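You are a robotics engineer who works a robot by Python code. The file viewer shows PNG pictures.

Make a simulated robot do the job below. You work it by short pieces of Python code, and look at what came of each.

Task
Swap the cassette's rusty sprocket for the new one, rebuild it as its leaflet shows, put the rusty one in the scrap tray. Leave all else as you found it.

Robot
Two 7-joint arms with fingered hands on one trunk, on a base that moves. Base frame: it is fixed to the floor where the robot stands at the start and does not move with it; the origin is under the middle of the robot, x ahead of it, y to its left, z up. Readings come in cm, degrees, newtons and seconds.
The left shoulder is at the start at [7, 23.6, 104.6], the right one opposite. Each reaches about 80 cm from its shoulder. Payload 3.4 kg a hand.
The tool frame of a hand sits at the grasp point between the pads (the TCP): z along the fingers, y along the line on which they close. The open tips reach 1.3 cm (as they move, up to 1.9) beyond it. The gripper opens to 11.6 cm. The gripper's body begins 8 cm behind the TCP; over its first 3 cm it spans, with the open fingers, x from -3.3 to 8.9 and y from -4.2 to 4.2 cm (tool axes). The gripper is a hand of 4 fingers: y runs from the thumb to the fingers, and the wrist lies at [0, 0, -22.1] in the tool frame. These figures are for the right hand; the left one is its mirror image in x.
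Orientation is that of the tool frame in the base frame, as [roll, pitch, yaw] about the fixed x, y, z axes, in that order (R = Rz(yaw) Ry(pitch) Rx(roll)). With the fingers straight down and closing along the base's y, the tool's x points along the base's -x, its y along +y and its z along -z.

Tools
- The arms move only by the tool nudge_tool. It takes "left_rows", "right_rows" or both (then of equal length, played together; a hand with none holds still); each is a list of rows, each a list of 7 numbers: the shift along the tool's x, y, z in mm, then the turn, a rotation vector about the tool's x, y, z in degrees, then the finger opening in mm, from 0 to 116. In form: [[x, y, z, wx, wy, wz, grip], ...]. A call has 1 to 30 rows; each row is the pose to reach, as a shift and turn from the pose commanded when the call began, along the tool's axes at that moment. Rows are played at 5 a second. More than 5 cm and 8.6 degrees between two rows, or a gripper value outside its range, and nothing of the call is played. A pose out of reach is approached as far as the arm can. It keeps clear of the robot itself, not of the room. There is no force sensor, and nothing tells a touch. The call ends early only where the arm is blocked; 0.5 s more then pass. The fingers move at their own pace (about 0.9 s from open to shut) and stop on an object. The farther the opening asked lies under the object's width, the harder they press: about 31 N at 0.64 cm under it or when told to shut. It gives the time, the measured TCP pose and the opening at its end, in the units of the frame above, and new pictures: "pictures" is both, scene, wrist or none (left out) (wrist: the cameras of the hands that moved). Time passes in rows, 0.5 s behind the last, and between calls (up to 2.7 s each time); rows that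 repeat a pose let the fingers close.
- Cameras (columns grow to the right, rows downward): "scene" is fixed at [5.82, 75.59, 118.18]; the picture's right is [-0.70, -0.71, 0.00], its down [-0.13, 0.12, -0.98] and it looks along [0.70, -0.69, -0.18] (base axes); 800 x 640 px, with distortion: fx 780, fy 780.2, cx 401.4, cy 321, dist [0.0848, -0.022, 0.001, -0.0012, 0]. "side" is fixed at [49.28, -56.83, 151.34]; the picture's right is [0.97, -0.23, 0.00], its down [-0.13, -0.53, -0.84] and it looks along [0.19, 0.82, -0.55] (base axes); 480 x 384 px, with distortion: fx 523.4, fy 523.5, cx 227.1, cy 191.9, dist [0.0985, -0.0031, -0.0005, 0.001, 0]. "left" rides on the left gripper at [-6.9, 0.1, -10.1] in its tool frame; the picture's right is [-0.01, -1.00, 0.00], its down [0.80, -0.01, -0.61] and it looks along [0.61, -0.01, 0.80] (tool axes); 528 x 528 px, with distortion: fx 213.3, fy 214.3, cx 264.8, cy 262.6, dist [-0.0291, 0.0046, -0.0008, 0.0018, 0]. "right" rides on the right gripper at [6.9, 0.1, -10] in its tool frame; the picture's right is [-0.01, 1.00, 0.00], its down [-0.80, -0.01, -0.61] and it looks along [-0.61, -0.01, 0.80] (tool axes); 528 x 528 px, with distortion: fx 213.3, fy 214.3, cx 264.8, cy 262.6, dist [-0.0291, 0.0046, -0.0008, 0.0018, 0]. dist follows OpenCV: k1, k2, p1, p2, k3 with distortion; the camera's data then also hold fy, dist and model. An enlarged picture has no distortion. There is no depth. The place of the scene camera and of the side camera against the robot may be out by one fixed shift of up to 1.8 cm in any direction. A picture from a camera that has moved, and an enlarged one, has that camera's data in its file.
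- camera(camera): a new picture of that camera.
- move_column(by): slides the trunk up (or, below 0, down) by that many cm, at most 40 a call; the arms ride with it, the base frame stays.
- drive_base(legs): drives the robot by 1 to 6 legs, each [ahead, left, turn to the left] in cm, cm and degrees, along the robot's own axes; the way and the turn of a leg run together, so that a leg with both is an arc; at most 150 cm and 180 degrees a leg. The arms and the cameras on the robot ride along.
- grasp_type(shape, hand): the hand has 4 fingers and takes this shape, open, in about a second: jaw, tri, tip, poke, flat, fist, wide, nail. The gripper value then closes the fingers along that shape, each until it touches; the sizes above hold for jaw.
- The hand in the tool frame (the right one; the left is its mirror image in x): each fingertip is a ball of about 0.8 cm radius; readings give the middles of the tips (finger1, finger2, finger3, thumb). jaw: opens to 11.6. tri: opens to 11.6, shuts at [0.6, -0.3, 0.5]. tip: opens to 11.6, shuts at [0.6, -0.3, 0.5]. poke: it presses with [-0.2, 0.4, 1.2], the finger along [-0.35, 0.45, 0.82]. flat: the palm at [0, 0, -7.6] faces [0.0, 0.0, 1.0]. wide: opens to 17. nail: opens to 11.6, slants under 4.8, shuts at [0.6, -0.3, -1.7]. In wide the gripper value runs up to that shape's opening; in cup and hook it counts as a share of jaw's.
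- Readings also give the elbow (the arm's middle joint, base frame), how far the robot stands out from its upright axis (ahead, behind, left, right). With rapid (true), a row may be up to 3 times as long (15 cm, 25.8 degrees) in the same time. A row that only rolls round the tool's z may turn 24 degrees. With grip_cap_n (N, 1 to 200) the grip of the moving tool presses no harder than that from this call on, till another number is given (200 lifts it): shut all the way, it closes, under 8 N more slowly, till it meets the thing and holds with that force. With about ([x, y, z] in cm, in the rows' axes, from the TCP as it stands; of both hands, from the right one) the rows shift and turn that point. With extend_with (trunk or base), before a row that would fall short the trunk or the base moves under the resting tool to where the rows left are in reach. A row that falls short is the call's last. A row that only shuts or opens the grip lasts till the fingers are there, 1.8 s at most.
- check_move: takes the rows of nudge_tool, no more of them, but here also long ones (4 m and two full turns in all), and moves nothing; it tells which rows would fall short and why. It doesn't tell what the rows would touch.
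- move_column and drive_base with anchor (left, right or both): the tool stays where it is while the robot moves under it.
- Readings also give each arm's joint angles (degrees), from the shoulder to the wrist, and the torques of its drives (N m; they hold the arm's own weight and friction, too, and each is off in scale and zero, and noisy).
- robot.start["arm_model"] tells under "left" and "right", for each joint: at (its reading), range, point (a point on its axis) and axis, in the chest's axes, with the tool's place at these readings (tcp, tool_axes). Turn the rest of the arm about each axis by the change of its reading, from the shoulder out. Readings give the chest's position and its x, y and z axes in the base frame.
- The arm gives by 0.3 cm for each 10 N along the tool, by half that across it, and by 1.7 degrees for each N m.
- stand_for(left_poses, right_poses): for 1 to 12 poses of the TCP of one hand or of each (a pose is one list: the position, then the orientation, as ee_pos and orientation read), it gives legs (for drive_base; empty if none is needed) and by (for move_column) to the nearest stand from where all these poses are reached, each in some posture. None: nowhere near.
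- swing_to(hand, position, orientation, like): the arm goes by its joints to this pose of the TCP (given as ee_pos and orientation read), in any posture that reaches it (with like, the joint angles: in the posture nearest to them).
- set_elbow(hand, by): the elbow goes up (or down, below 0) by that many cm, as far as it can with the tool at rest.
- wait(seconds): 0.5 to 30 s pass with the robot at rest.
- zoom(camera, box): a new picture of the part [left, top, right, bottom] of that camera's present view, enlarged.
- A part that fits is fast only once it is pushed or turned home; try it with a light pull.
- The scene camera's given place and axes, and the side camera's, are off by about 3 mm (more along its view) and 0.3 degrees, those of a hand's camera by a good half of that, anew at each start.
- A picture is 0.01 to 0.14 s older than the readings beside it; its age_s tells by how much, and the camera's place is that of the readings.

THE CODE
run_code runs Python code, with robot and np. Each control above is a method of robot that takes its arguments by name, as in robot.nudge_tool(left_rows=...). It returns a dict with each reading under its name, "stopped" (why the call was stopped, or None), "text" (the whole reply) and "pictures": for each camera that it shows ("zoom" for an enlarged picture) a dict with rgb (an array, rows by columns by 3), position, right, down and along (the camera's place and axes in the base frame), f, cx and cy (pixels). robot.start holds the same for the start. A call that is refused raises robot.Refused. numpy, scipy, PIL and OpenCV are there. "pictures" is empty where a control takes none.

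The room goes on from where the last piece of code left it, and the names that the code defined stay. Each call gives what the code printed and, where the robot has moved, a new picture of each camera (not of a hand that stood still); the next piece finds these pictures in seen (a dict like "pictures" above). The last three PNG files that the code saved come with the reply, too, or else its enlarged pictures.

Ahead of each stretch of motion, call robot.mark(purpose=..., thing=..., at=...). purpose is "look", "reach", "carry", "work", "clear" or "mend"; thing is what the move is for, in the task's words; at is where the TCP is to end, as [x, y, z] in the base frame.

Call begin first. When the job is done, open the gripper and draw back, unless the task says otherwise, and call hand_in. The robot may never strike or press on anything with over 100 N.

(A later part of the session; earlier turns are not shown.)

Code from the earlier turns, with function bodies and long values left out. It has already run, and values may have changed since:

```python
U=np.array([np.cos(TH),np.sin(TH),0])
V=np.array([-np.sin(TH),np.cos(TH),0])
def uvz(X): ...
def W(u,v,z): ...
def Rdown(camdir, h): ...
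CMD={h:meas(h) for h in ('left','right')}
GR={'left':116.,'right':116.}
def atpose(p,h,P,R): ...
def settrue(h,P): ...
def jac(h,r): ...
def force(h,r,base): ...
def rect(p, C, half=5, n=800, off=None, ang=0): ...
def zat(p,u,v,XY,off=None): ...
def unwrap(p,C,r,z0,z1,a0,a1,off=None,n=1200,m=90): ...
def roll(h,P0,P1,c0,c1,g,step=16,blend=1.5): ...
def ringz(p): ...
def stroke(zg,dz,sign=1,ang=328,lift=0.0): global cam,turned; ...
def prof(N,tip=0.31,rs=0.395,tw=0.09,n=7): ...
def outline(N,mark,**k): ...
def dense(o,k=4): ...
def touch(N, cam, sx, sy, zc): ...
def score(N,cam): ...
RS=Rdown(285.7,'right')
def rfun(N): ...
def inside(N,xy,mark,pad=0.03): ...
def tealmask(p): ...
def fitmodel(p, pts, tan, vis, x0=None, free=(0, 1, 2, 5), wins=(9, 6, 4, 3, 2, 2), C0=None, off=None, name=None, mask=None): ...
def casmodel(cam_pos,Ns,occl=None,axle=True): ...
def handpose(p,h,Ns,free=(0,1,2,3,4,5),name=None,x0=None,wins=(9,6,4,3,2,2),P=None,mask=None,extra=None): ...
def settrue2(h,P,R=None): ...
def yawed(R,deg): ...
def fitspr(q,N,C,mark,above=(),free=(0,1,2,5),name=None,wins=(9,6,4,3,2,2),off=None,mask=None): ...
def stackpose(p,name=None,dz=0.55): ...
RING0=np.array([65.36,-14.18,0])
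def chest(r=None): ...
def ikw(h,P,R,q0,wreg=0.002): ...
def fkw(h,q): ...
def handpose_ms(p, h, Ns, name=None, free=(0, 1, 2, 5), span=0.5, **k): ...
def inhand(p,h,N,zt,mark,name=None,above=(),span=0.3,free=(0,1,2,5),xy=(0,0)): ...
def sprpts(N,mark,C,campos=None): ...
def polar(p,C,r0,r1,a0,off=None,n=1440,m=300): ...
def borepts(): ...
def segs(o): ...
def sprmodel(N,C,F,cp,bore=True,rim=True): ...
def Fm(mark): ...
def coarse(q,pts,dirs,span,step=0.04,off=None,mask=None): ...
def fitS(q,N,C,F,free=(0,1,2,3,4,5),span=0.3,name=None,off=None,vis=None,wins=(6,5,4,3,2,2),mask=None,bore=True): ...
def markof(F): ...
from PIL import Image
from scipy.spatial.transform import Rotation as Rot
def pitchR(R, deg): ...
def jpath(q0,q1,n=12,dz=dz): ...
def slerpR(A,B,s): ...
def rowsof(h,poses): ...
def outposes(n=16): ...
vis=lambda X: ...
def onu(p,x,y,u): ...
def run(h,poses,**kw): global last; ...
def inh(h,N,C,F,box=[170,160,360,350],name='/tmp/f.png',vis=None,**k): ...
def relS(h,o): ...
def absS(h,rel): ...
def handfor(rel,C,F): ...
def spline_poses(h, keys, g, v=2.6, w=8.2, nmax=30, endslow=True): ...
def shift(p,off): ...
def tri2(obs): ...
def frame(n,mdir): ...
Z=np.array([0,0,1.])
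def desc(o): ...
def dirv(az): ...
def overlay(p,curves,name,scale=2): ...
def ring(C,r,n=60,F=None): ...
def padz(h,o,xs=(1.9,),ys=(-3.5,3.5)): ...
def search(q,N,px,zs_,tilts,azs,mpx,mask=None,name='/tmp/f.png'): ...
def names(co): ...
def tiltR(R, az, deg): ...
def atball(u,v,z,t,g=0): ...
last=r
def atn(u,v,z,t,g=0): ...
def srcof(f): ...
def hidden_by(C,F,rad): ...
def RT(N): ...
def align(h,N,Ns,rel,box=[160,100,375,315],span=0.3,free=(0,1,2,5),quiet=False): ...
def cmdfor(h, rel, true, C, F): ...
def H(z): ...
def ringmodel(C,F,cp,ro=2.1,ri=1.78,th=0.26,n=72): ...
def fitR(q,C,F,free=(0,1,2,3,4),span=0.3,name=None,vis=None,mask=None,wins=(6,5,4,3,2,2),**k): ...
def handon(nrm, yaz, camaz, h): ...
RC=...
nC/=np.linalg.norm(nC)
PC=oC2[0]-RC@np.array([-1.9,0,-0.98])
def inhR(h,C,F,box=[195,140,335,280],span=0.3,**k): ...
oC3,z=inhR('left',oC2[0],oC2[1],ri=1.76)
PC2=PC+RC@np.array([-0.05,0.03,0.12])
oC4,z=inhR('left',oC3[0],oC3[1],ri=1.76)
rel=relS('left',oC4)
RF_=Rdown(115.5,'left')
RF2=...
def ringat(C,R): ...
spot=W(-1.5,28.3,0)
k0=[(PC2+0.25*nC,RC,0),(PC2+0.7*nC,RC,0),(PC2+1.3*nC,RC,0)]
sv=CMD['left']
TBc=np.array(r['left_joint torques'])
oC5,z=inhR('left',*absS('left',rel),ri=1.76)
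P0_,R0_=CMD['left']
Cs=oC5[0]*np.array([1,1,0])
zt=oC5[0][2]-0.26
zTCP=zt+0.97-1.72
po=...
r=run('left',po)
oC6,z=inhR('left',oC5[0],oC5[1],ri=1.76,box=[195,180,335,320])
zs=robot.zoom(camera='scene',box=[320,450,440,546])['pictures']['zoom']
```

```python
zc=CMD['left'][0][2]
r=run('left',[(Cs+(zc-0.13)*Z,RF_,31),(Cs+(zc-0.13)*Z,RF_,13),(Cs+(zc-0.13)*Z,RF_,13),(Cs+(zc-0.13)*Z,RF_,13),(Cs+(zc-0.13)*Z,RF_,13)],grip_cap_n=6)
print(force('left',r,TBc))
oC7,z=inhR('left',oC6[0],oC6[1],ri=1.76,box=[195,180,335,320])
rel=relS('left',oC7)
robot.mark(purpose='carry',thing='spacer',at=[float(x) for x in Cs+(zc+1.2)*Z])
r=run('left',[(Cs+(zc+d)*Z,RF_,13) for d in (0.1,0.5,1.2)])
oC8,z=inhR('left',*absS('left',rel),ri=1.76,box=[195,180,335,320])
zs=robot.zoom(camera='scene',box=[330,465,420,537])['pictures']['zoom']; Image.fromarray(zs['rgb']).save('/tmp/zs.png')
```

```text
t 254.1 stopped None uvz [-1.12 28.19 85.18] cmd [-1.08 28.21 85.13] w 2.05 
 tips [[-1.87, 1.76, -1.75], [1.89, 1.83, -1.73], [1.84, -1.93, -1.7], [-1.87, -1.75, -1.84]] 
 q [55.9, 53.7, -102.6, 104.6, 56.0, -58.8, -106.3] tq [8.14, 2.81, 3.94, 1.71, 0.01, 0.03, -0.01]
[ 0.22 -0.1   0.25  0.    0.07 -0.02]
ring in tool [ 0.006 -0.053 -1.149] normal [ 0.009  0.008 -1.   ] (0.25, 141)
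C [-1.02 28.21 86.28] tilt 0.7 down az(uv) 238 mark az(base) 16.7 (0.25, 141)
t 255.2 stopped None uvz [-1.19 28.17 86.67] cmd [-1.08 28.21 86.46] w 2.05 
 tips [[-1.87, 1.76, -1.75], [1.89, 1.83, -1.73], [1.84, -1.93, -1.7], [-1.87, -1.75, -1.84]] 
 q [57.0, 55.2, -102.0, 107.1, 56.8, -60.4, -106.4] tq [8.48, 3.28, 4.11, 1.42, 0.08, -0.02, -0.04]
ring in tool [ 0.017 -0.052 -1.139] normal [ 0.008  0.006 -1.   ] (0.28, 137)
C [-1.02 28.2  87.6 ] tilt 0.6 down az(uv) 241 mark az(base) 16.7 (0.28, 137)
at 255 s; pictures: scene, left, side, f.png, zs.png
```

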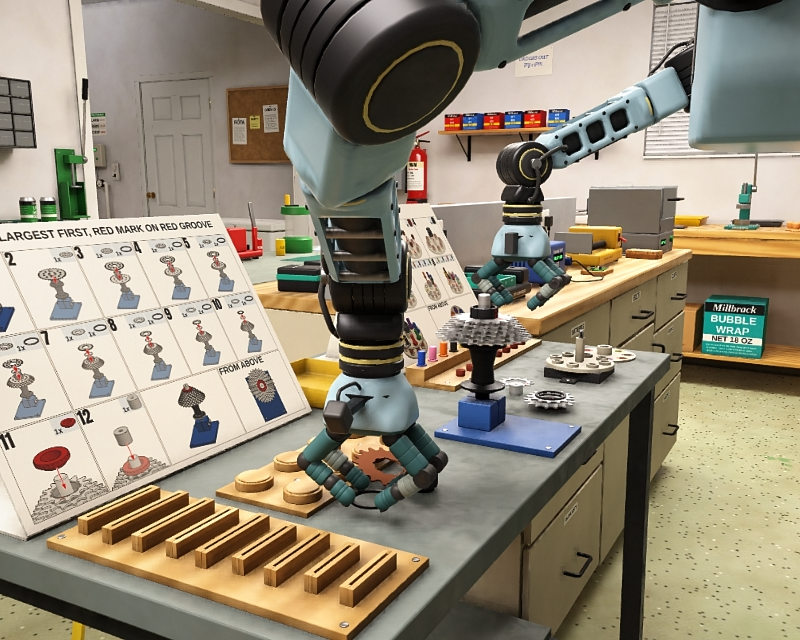

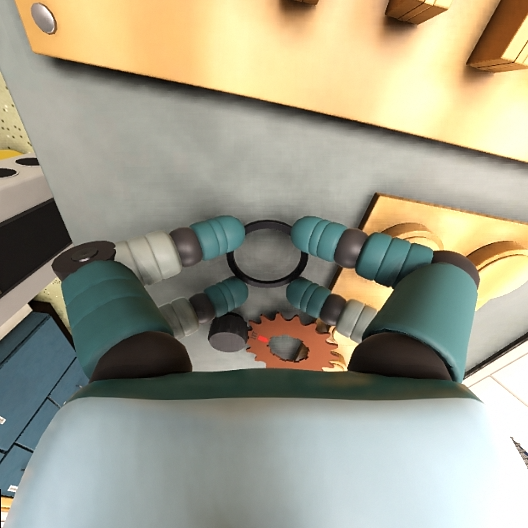

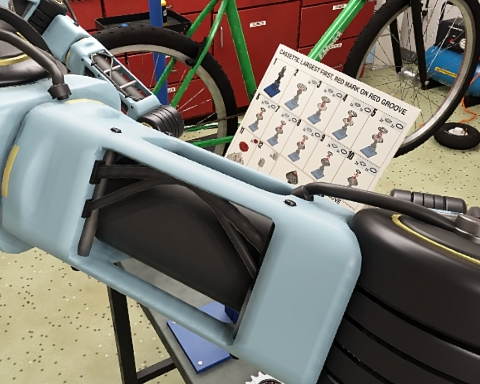

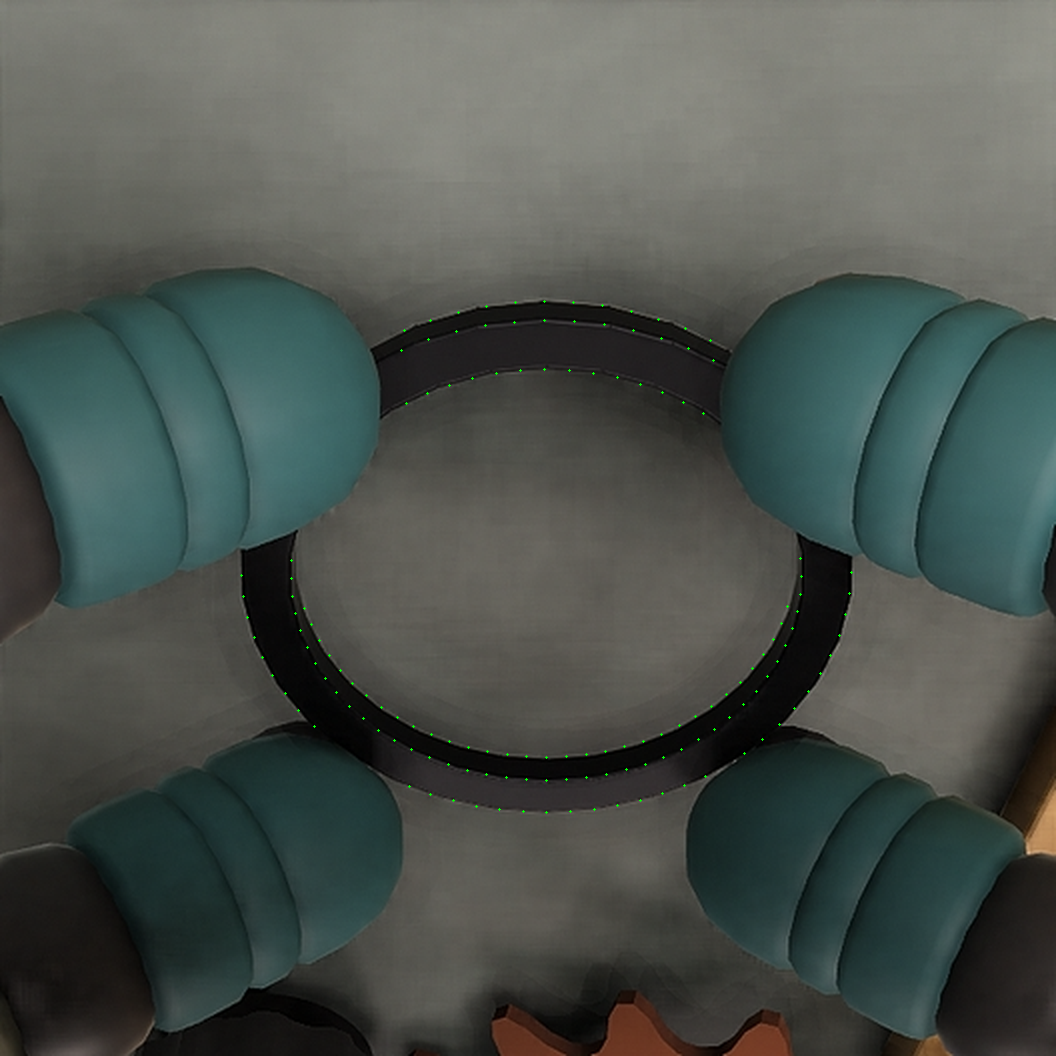

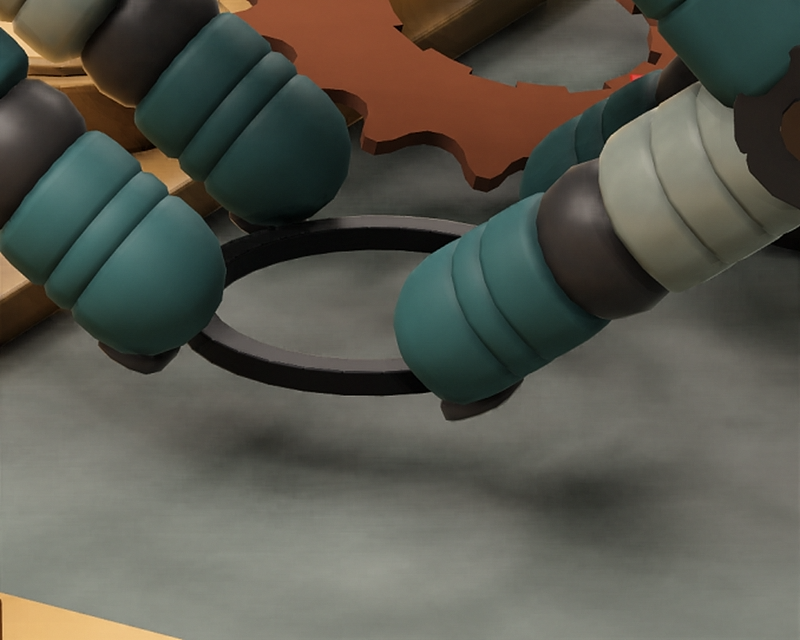

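```python
rel=relS('left',oC8)
RHs=Rdown(125,'left')
offL=np.array([0.13,0.05,0.02])
def ringto(C,R): return (C-R@rel[0]-offL,R)
keys=[(W(-1,26.5,90),RF_),(W(-0.6,18,99.5),slerpR(RF_,RHs,.4)),(W(-0.2,8.5,104.2),slerpR(RF_,RHs,.8)),ringto(W(0,1.8,105.4),RHs),ringto(H(104.3),RHs)]
po=spline_poses('left',keys,13,v=2.8)
po+=[ringto(H(103.6),RHs)+(13,),ringto(H(102.9),RHs)+(13,)]
print(len(po),[np.round(uvz(p[0]),1).tolist() for p in po])
c=robot.check_move(left_rows=rowsof('left',po))['text']; print(c[:60])
robot.mark(purpose='carry',thing='spacer',at=[float(x) for x in po[-1][0]])
def alignR(h,Ns,rel,box=[160,110,375,325],span=0.35,rad=2.25):
    z=robot.zoom(camera=h,box=box)['pictures']['zoom']; q=atpose(z,h,*CMD[h]); m=tealmask(z)
    z2=robot.zoom(camera=h,box=[195,180,335,320])['pictures']['zoom']; q2=atpose(z2,h,*CMD[h])
    o=fitR(q2,*absS(h,rel),span=0.1,name='/tmp/f.png',ri=1.76); rel=relS(h,o)
    Pt,Rt=handpose_ms(z,h,Ns,name='/tmp/f2.png',span=span,extra=hidden_by(o[0],o[1],rad),mask=m)
    Ct=Pt+Rt@rel[0]; Ft=Rt@rel[1]
    print('rel',np.round(rel[0],3),np.round(rel[1][:,2],3),o[2:])
    print('ring true uvz',np.round(uvz(Ct),3),'tilt',np.round(np.degrees([Ft[:,2]@U,Ft[:,2]@V]),2))
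    return rel,(Pt,Rt),z
if c.startswith('every'):
    r=run('left',po)
    rel,tr,z=alignR('left',[18,20,22,24,26,28],rel)
```

```text
17 [[-1.0, 27.1, 88.9], [-1.0, 25.8, 91.2], [-0.9, 24.3, 93.4], [-0.8, 22.6, 95.4], [-0.7, 20.7, 97.2], [-0.6, 18.7, 99.0], [-0.5, 16.6, 100.5], [-0.4, 14.3, 101.9], [-0.3, 11.9, 103.0], [-0.2, 9.4, 103.9], [-0.2, 6.9, 104.6], [-0.2, 4.3, 104.8], [-0.2, 2.1, 104.4], [-0.2, 0.8, 103.7], [-0.2, -0.0, 103.1], [-0.2, -0.0, 102.4], [-0.2, -0.0, 101.7]]
every row is in reach
left fingertips at the last pose, as n
t 259.1 stopped None uvz [  0.07  -0.25 101.91] cmd [ -0.19  -0.02 101.74] w 1.99 
 tips [[-1.9, 1.77, -1.68], [1.89, 1.83, -1.73], [1.88, -1.82, -1.66], [-1.88, -1.74, -1.66]] 
 q [69.5, 8.1, -90.3, 95.4, 69.6, -88.7, -72.1] tq [10.52, -0.78, 5.25, 1.5, -0.06, 0.07, 0.03]
true [ 65.667   0.751 101.796] d [ 0.049 -0.082  0.055] rot [ 0.     0.    -0.133] res 0.5 1133
rel [ 0.003 -0.083 -1.125] [-0.009  0.003 -1.   ] (0.27, 137)
ring true uvz [ -0.09  -0.08 102.92] tilt [-0.33  0.42]
at 259 s; pictures: scene, left, side, f.png, f2.png
```

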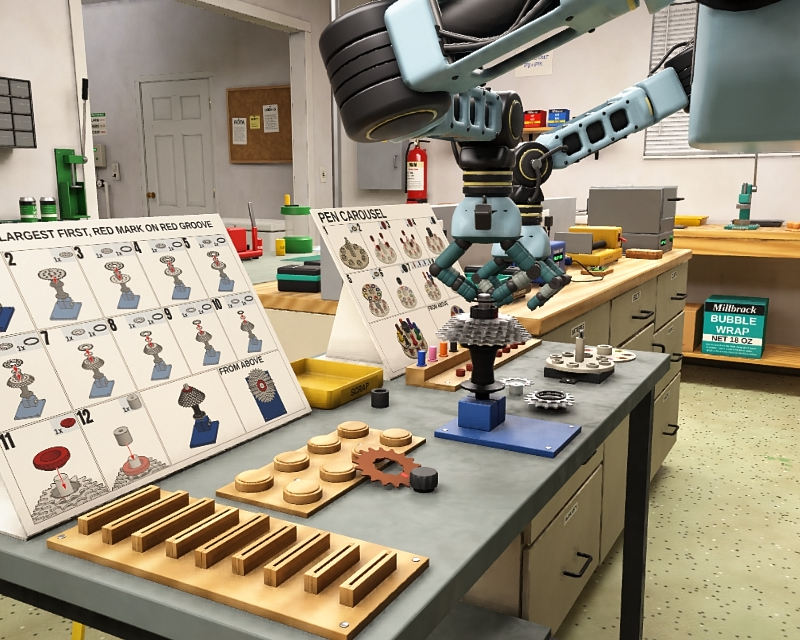

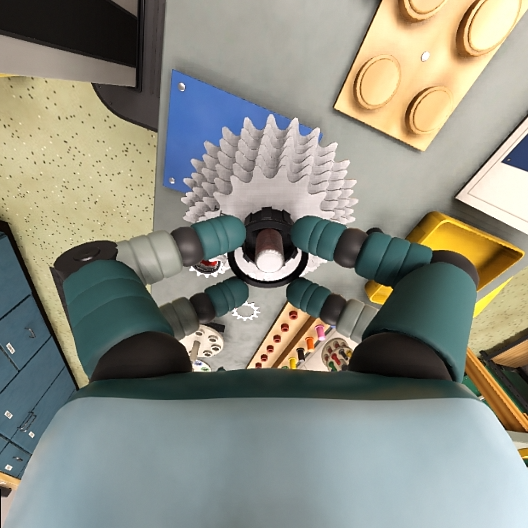

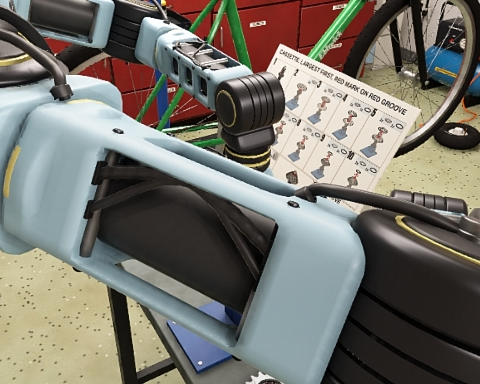

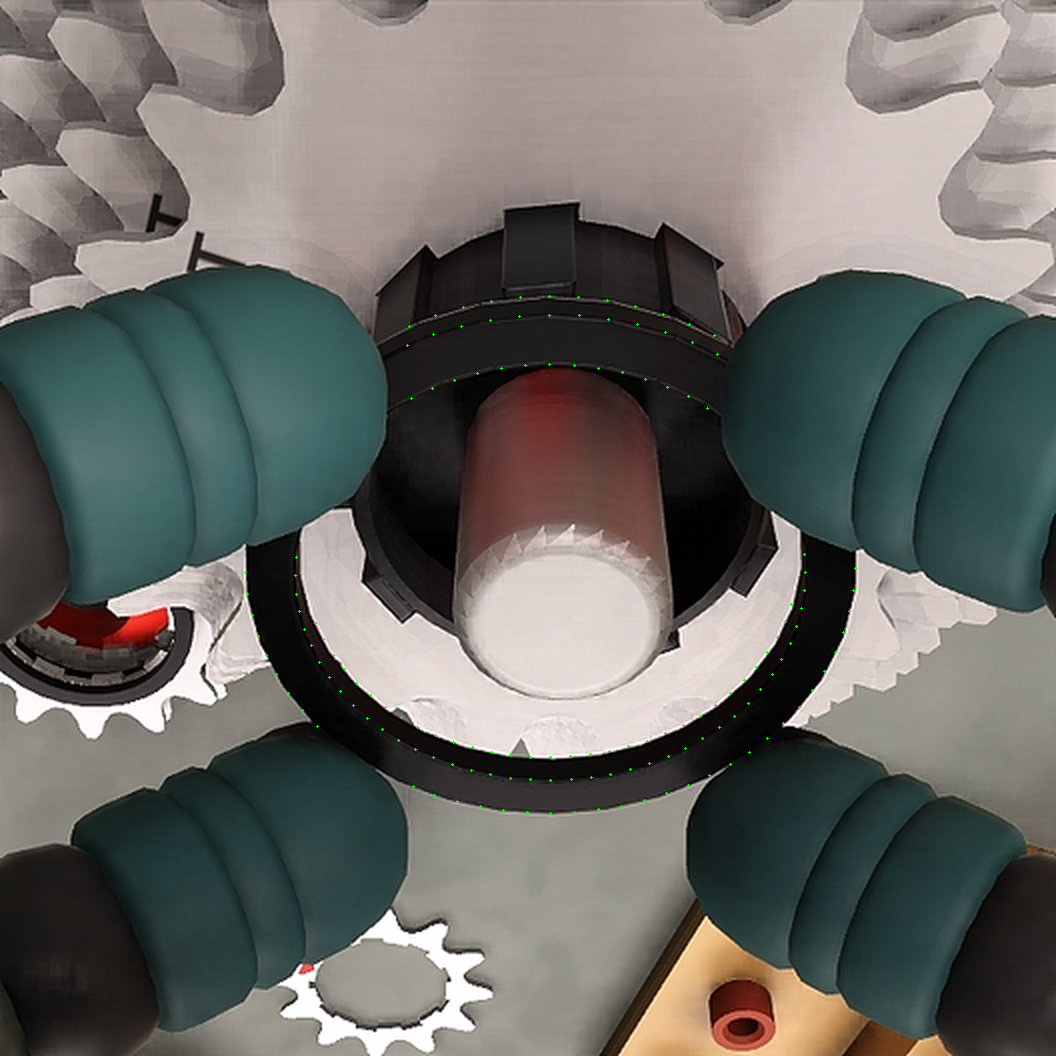

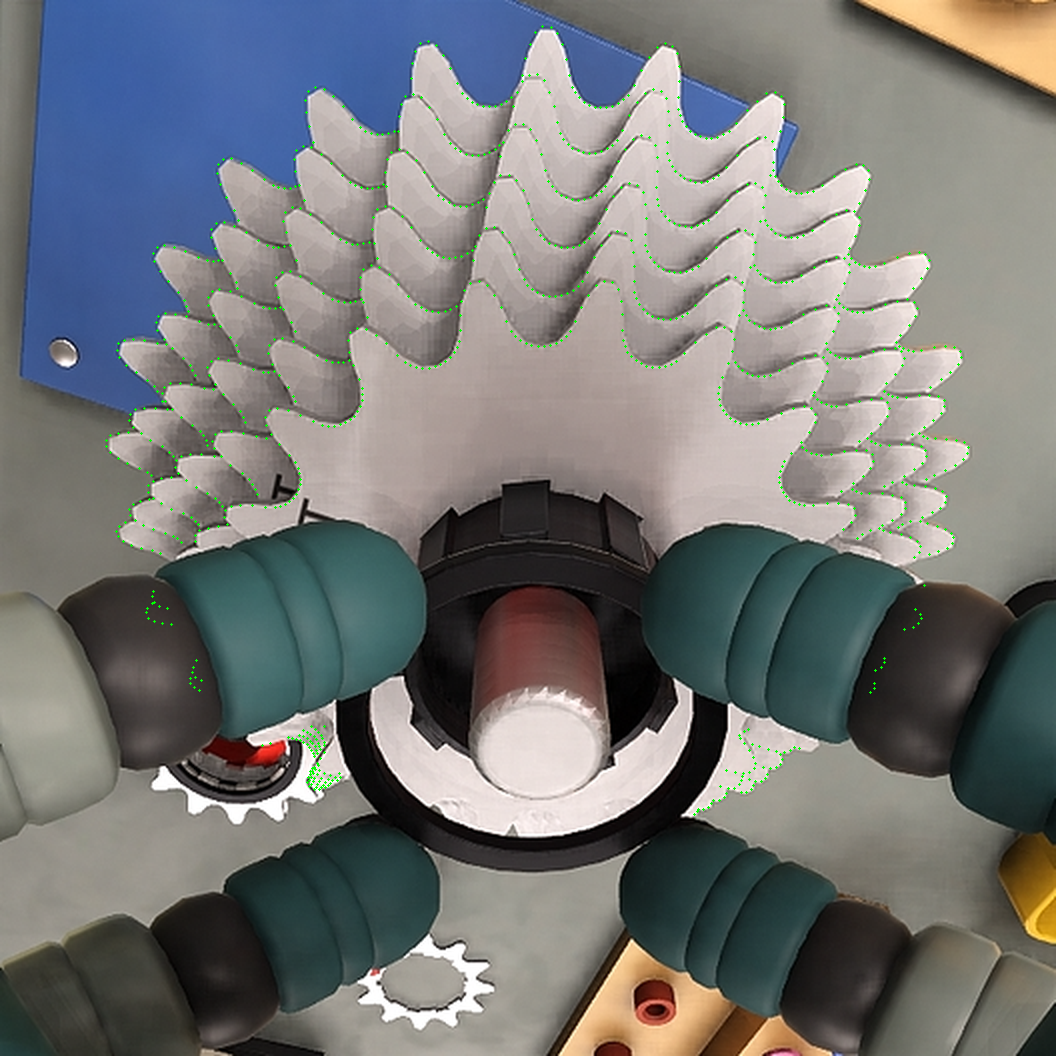

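```python
def levelF(rel,tr):
    F=tr[1]@rel[1]; return frame(Z,F[:,0])
FR=levelF(rel,tr)
po=[cmdfor('left',rel,tr,H(zz),FR)+(13,) for zz in (102.55,102.22)]
r=run('left',po)
TBh=np.array(r['left_joint torques'])
rel,tr,z=alignR('left',[18,20,22,24,26,28],rel)
```

```text
t 260.6 stopped None uvz [  0.12   0.04 101.17] cmd [ -0.11   0.08 101.04] w 1.99 
 tips [[-1.9, 1.77, -1.68], [1.89, 1.83, -1.73], [1.88, -1.82, -1.66], [-1.88, -1.74, -1.66]] 
 q [70.3, 8.1, -91.8, 94.8, 70.4, -87.6, -72.2] tq [10.34, -0.74, 5.29, 1.48, 0.01, -0.02, 0.01]
true [ 65.699   0.984 101.061] d [0.026 0.041 0.02 ] rot [ 0.    -0.    -0.166] res 0.49 1207
rel [-0.002 -0.084 -1.131] [-0.008  0.002 -1.   ] (0.26, 120)
ring true uvz [  0.01   0.13 102.19] tilt [ 0.09 -0.04]
at 261 s; pictures: scene, left, side, f.png, f2.png
```

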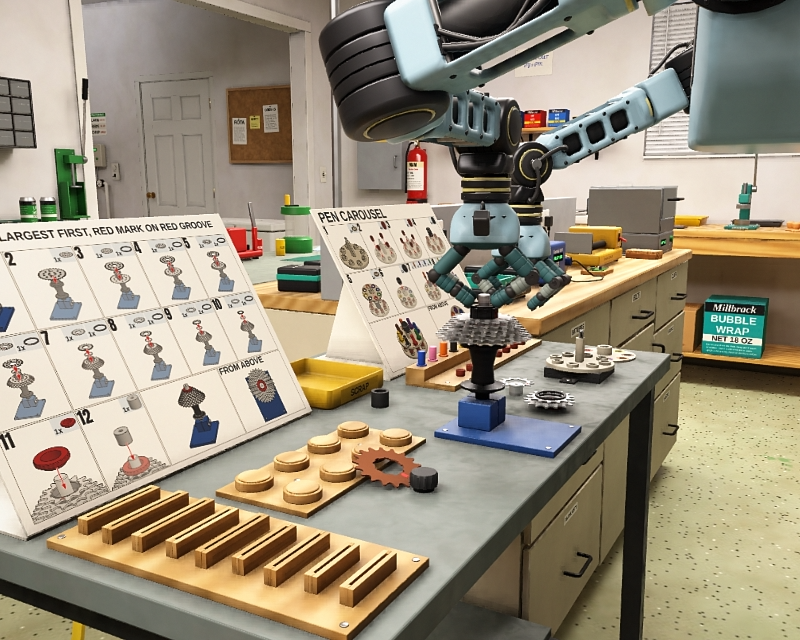

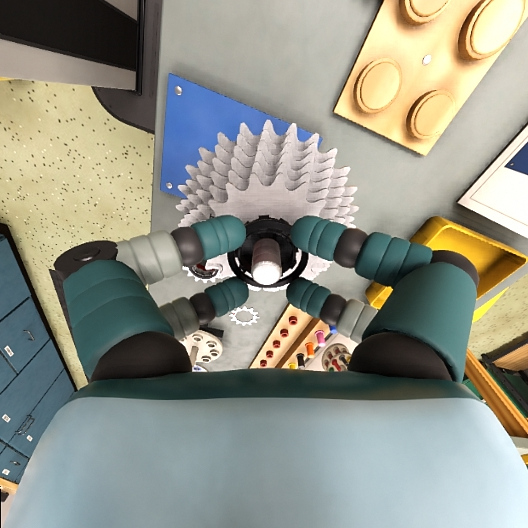

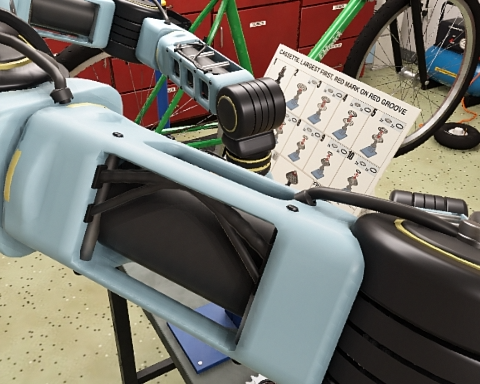

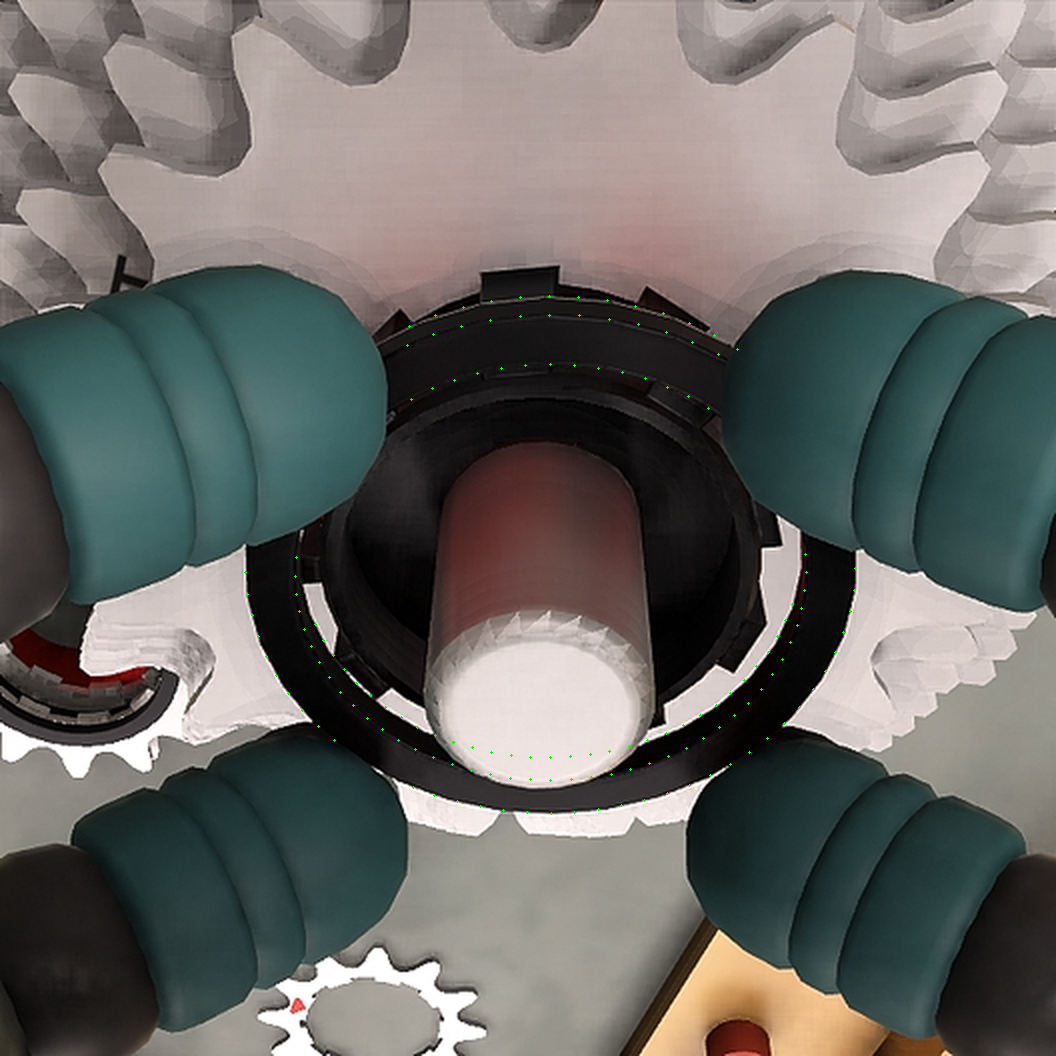

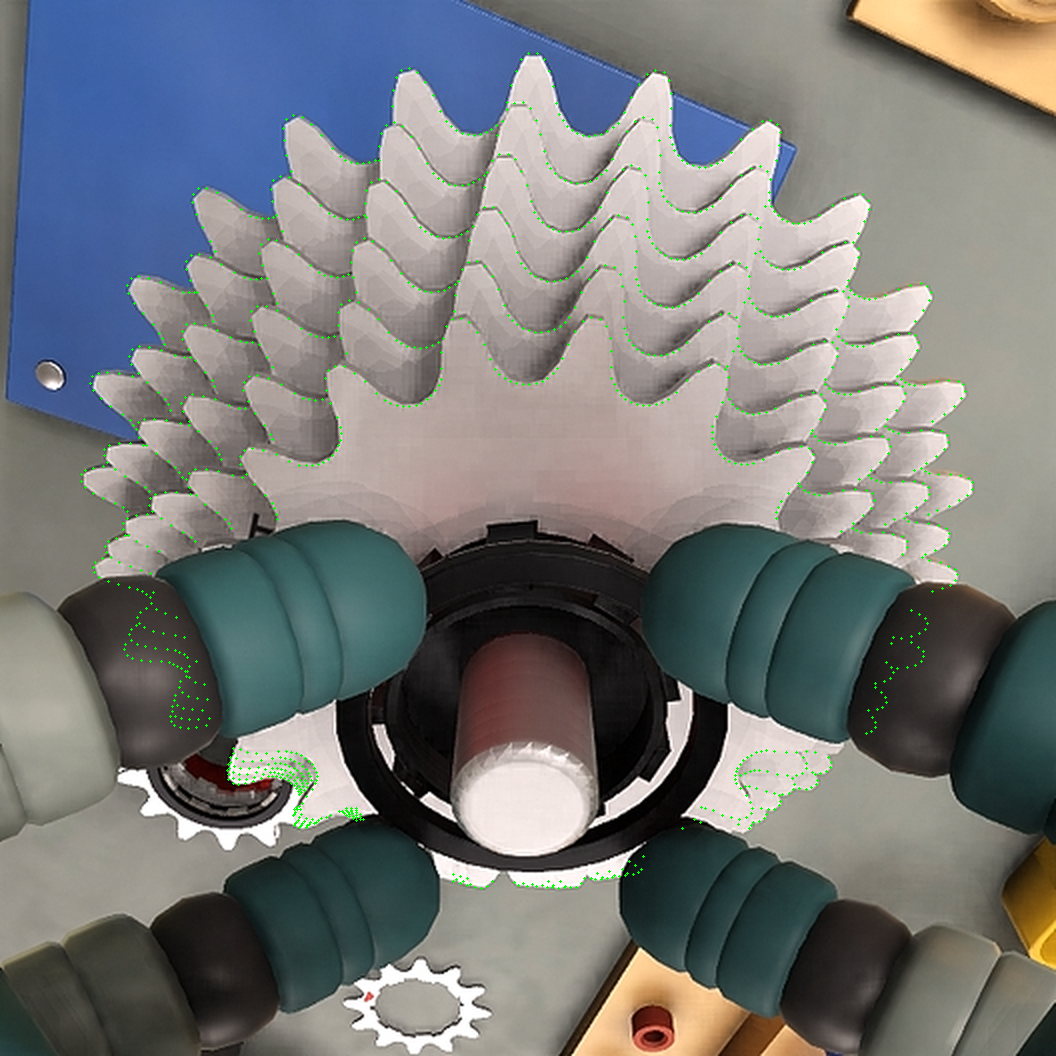

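```python
po=[cmdfor('left',rel,tr,H(zz),FR)+(13,) for zz in (102.19,102.1,101.9)]
r=run('left',po)
print(force('left',r,TBh))
rel,tr,z=alignR('left',[18,20,22,24,26,28],rel)
```

```text
t 261.5 stopped None uvz [  0.07  -0.09 100.77] cmd [ -0.12  -0.05 100.75] w 1.99 
 tips [[-1.9, 1.77, -1.68], [1.89, 1.83, -1.73], [1.88, -1.82, -1.66], [-1.88, -1.74, -1.66]] 
 q [70.0, 7.8, -92.0, 94.2, 70.2, -87.3, -72.4] tq [10.41, -1.07, 5.18, 1.13, -0.06, 0.07, -0.02]
[ 0.55 -0.43 -0.57  0.03  0.02 -0.03]
true [ 65.727   0.905 100.776] d [0.028 0.089 0.028] rot [ 0.     0.    -0.107] res 0.5 1194
rel [-0.005 -0.083 -1.137] [-0.006  0.002 -1.   ] (0.26, 113)
ring true uvz [  0.01   0.05 101.91] tilt [ 0.01 -0.08]
at 261 s; pictures: scene, left, side, f.png, f2.png
```

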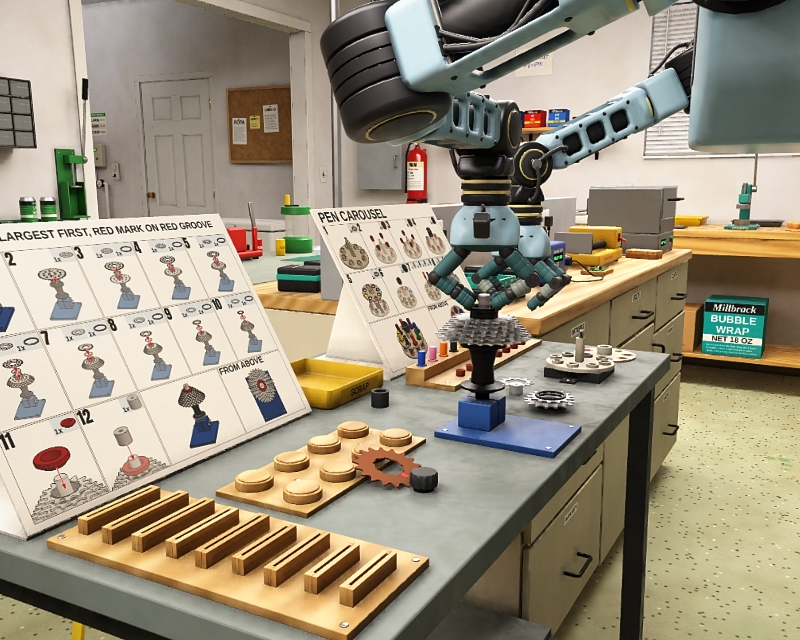

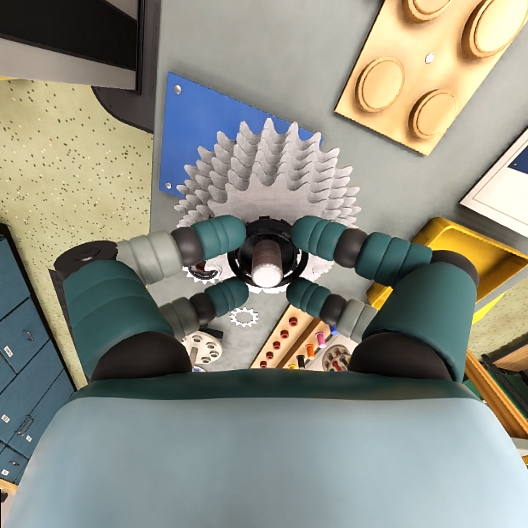

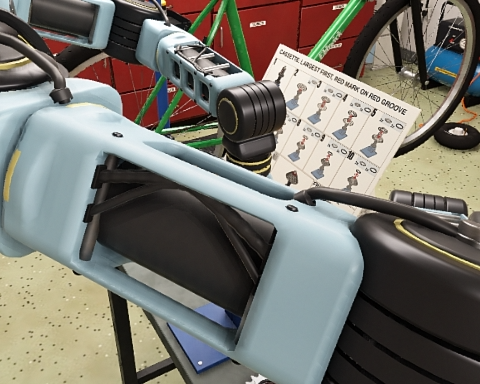

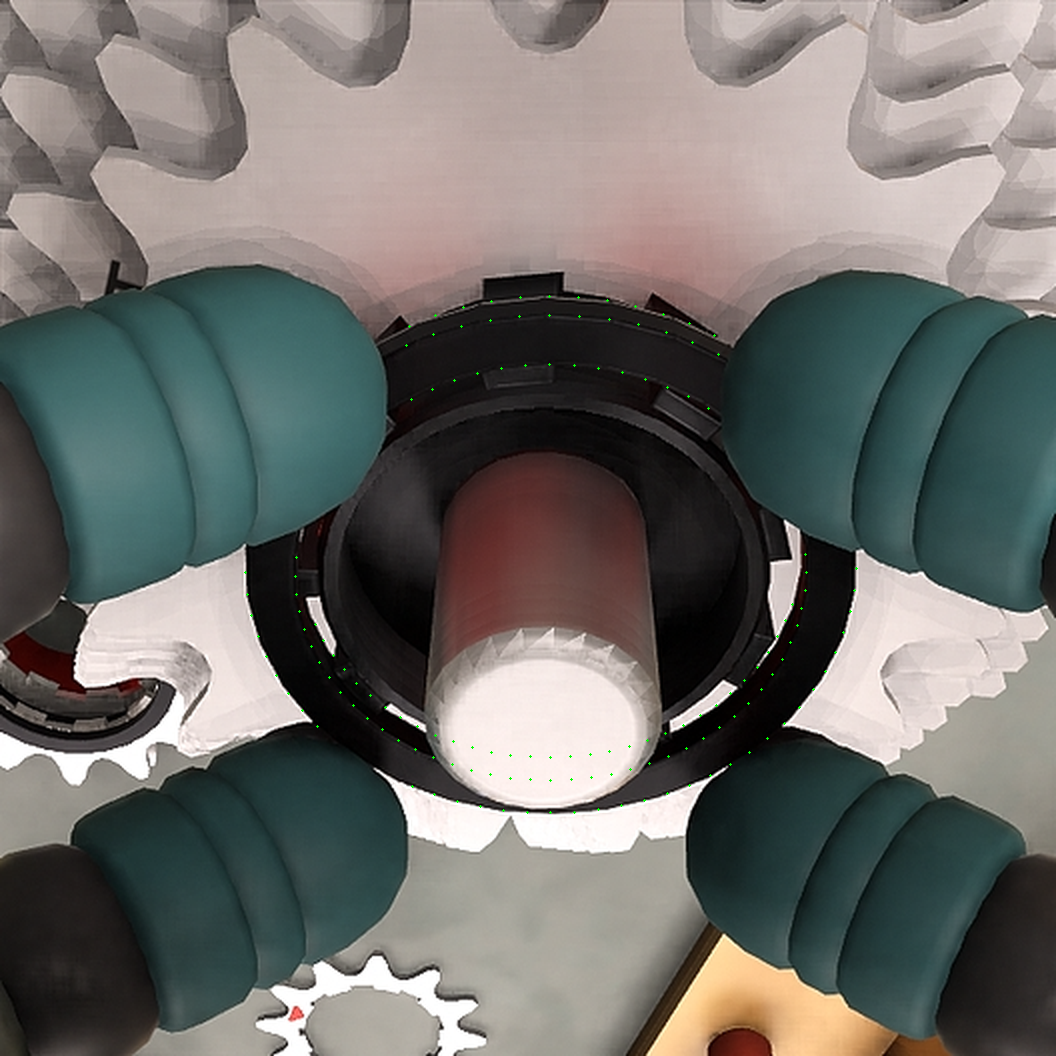

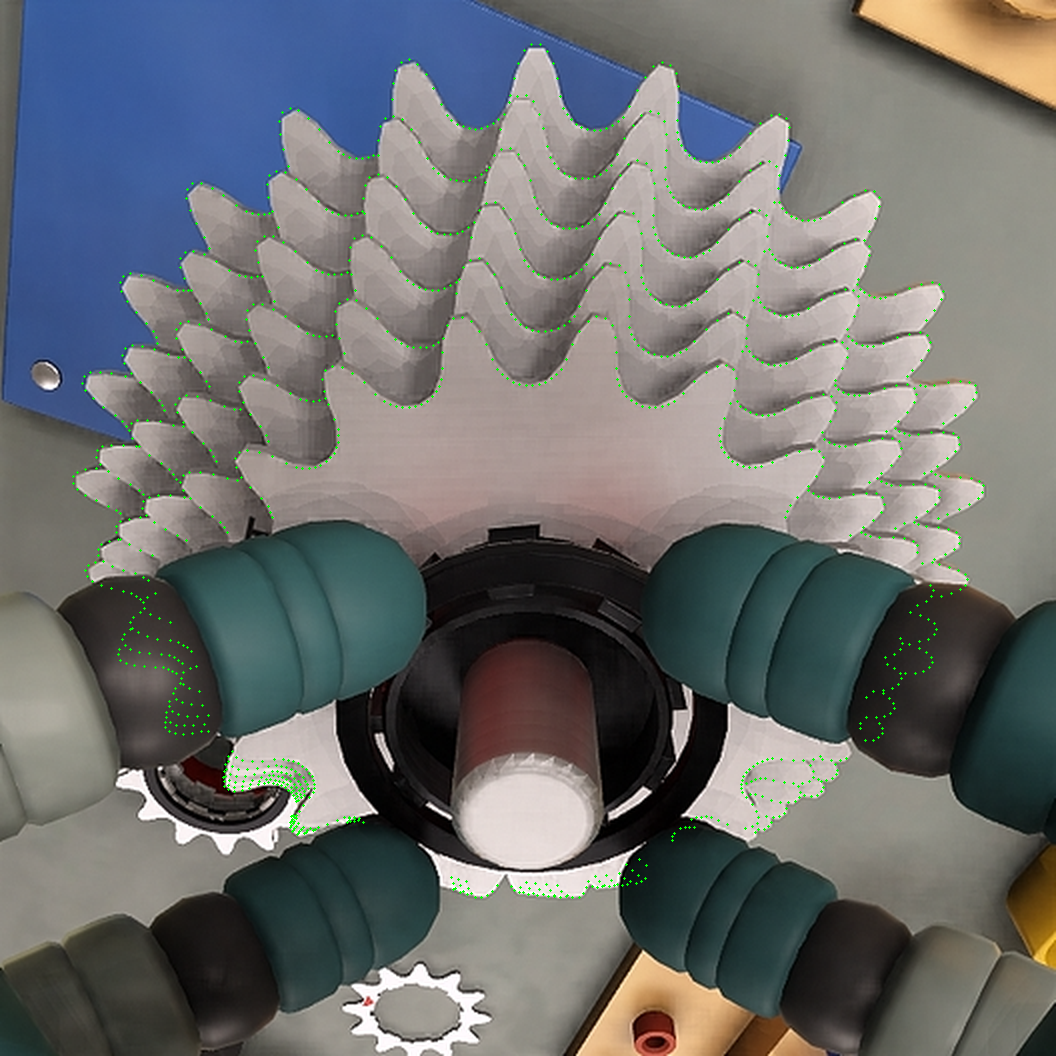

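```python
po=[cmdfor('left',rel,tr,H(zz),FR)+(13,) for zz in (101.65,101.3,101.0,100.85)]
r=run('left',po)
print(force('left',r,TBh))
rel,tr,z=alignR('left',[18,20,22,24,26,28],rel)
```

```text
t 262.5 stopped None uvz [ 0.   -0.07 99.78] cmd [-0.13 -0.1  99.69] w 2.03 
 tips [[-1.93, 1.83, -1.8], [1.89, 1.83, -1.73], [1.88, -1.82, -1.66], [-1.88, -1.87, -1.79]] 
 q [69.1, 7.4, -92.8, 93.1, 69.3, -86.3, -72.7] tq [10.44, -1.6, 5.4, 1.23, -0.16, 0.32, 0.0]
[ 1.17 -1.56 -0.78  0.06 -0.01 -0.01]
true [65.748  0.849 99.762] d [0.047 0.086 0.077] rot [ 0.     0.    -0.079] res 0.5 1111
rel [ 0.05  -0.048 -1.108] [-0.012  0.01  -1.   ] (0.5, 75)
ring true uvz [  0.    -0.07 100.87] tilt [-0.51  0.16]
at 263 s; pictures: scene, left, side, f.png, f2.png
```

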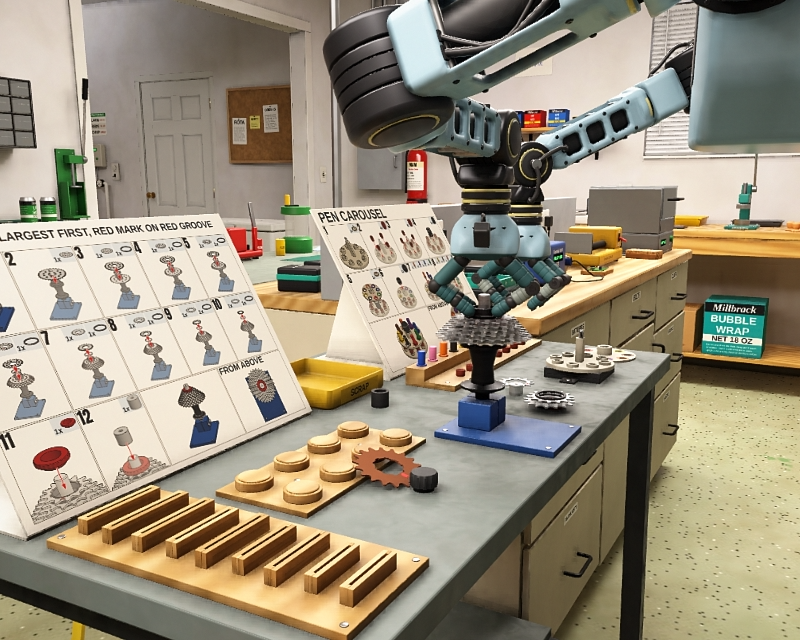

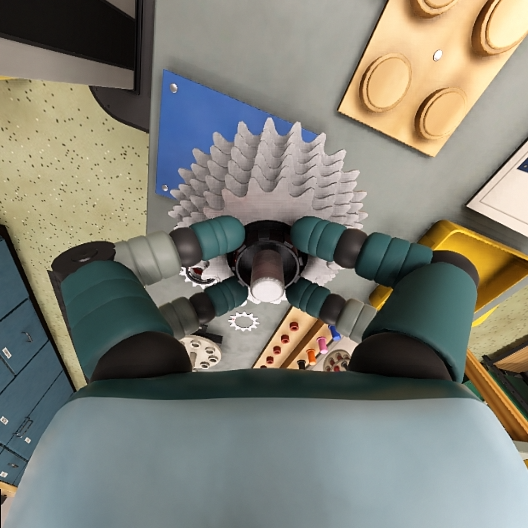

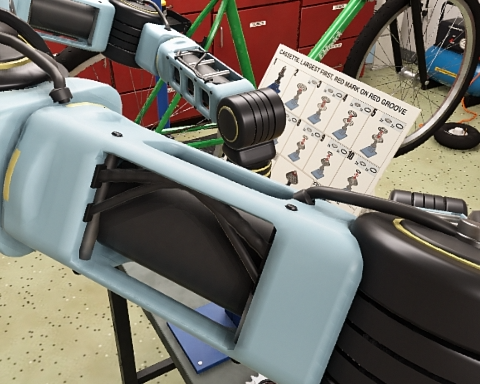

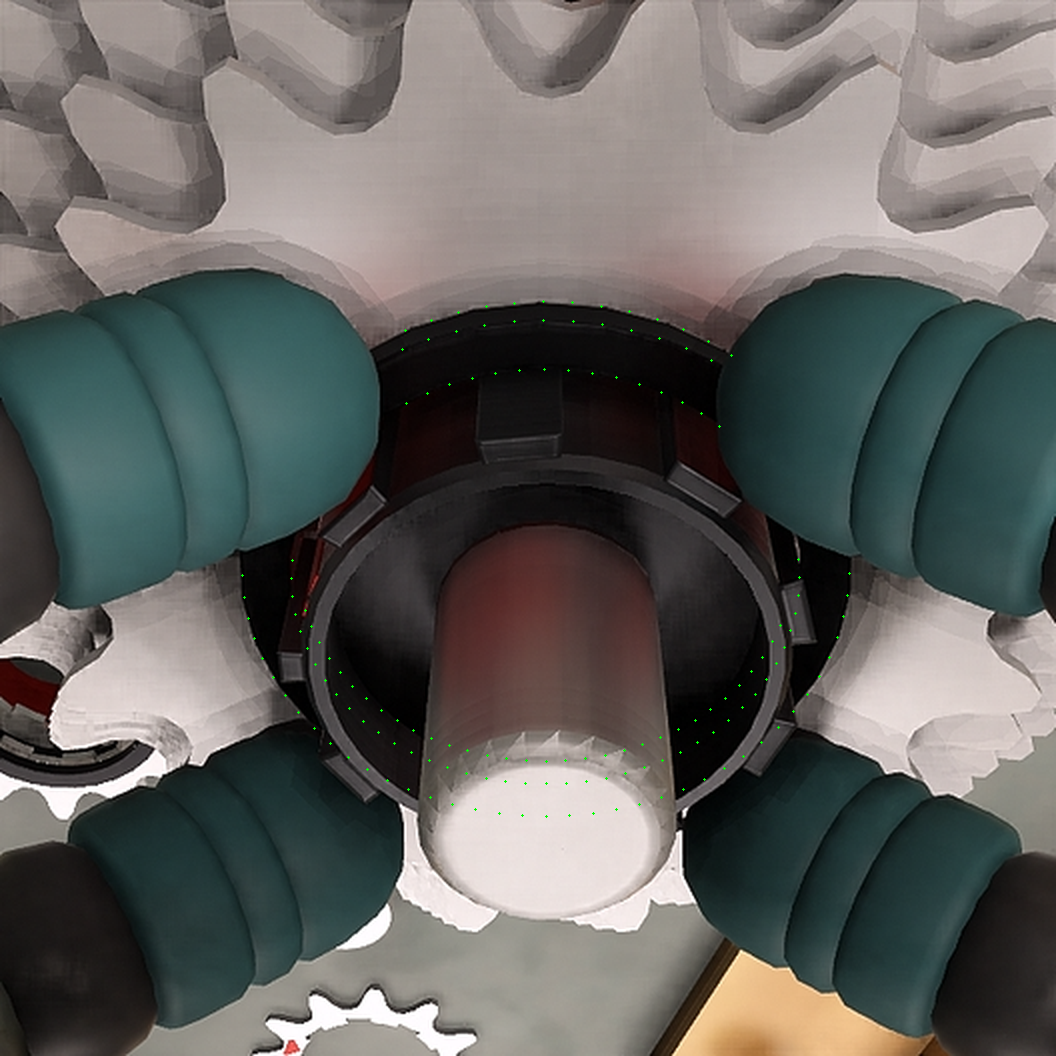

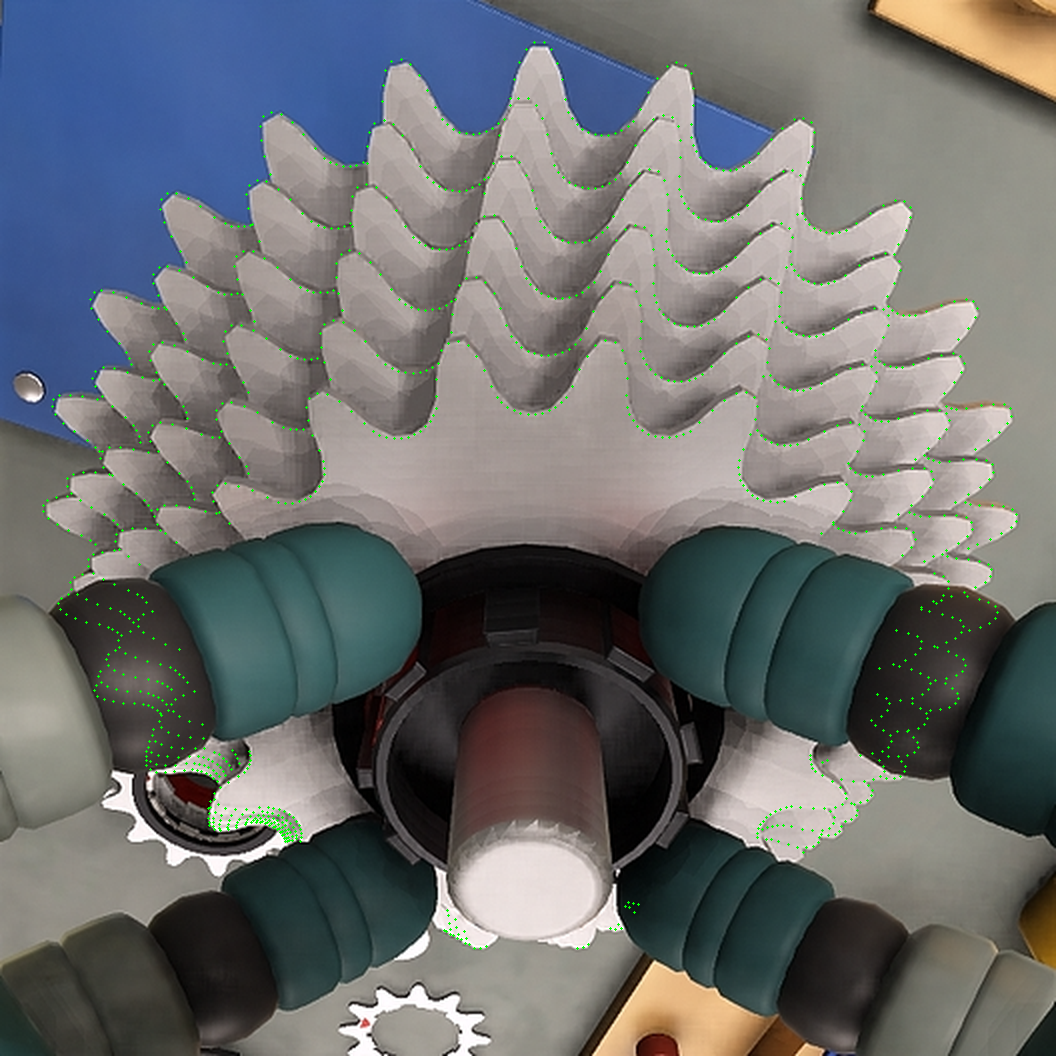

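```python
def run2(pl,pr,**kw):
    global last
    n=max(len(pl),len(pr)); pl=pl+[pl[-1]]*(n-len(pl)); pr=pr+[pr[-1]]*(n-len(pr))
    r=robot.nudge_tool(left_rows=rowsof('left',pl),right_rows=rowsof('right',pr),**kw); last=r
    for h,p in (('left',pl),('right',pr)):
        if r['stopped'] is None: CMD[h]=(np.array(p[-1][0]),p[-1][1])
        GR[h]=p[-1][2]
        print(h,'t',r['t'],r['stopped'],np.round(uvz(np.array(r[h+'_ee_pos'])),2),'cmd',np.round(uvz(p[-1][0]),2),r[h+'_fingertips'],r[h+'_joint angles'])
    return r
P0_,R0_=CMD['left']
pl=[(P0_+0.1*Z,R0_,32),(P0_+0.4*Z,R0_,32),(P0_+1.6*Z,R0_,32),(P0_+3.6*Z,R0_,32)]
sv=CMD['left']; CMD['left']=(pl[-1][0],R0_)
pl+=spline_poses('left',[(W(0,5,106),R0_),(W(0,16,107),R0_),(W(0,27,106),R0_)],32,v=3.6,endslow=False); CMD['left']=sv
print(uvz(np.array([RING0[0],RING0[1],0])))
Pp=np.array([RING0[0],RING0[1],90.6])
pr=spline_poses('right',[(W(0.5,-20.5,96.5),RS),(Pp+2.0*Z+W(0.6,-1,0)-W(0,0,0),RS),(Pp,RS)],47,v=1.8)
print(len(pl),len(pr))
robot.mark(purpose='reach',thing='14T and 16T sprockets',at=[float(x) for x in Pp])
r=run2(pl,pr,grip_cap_n=200)
z=robot.zoom(camera='right',box=[195,140,335,280])['pictures']['zoom']; Image.fromarray(z['rgb']).resize((1056,1056),Image.LANCZOS).save('/tmp/z.png')
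zs=robot.zoom(camera='scene',box=[430,280,540,368])['pictures']['zoom']; Image.fromarray(zs['rgb']).save('/tmp/zs.png')
```

```text
[ -4.45 -14.41   0.  ]
12 10
left t 265.6 None [  0.07  27.19 106.07] cmd [ -0.  27. 106.] [[-1.88, 2.38, -1.65], [1.91, 2.35, -1.8], [1.94, -2.41, -1.74], [-1.87, -2.43, -1.81]] [71.7, 65.1, -84.1, 128.1, 77.4, -86.6, -96.6]
right t 265.6 None [ -4.2  -14.44  90.59] cmd [ -4.45 -14.41  90.6 ] [[1.93, 2.82, -1.48], [-1.93, 2.87, -1.45], [-1.9, -2.88, -1.4], [1.86, -2.84, -1.38]] [72.3, 55.0, -116.1, 119.4, -122.0, 61.5, 74.2]
at 266 s; pictures: scene, right, left, side, z.png, zs.png
```

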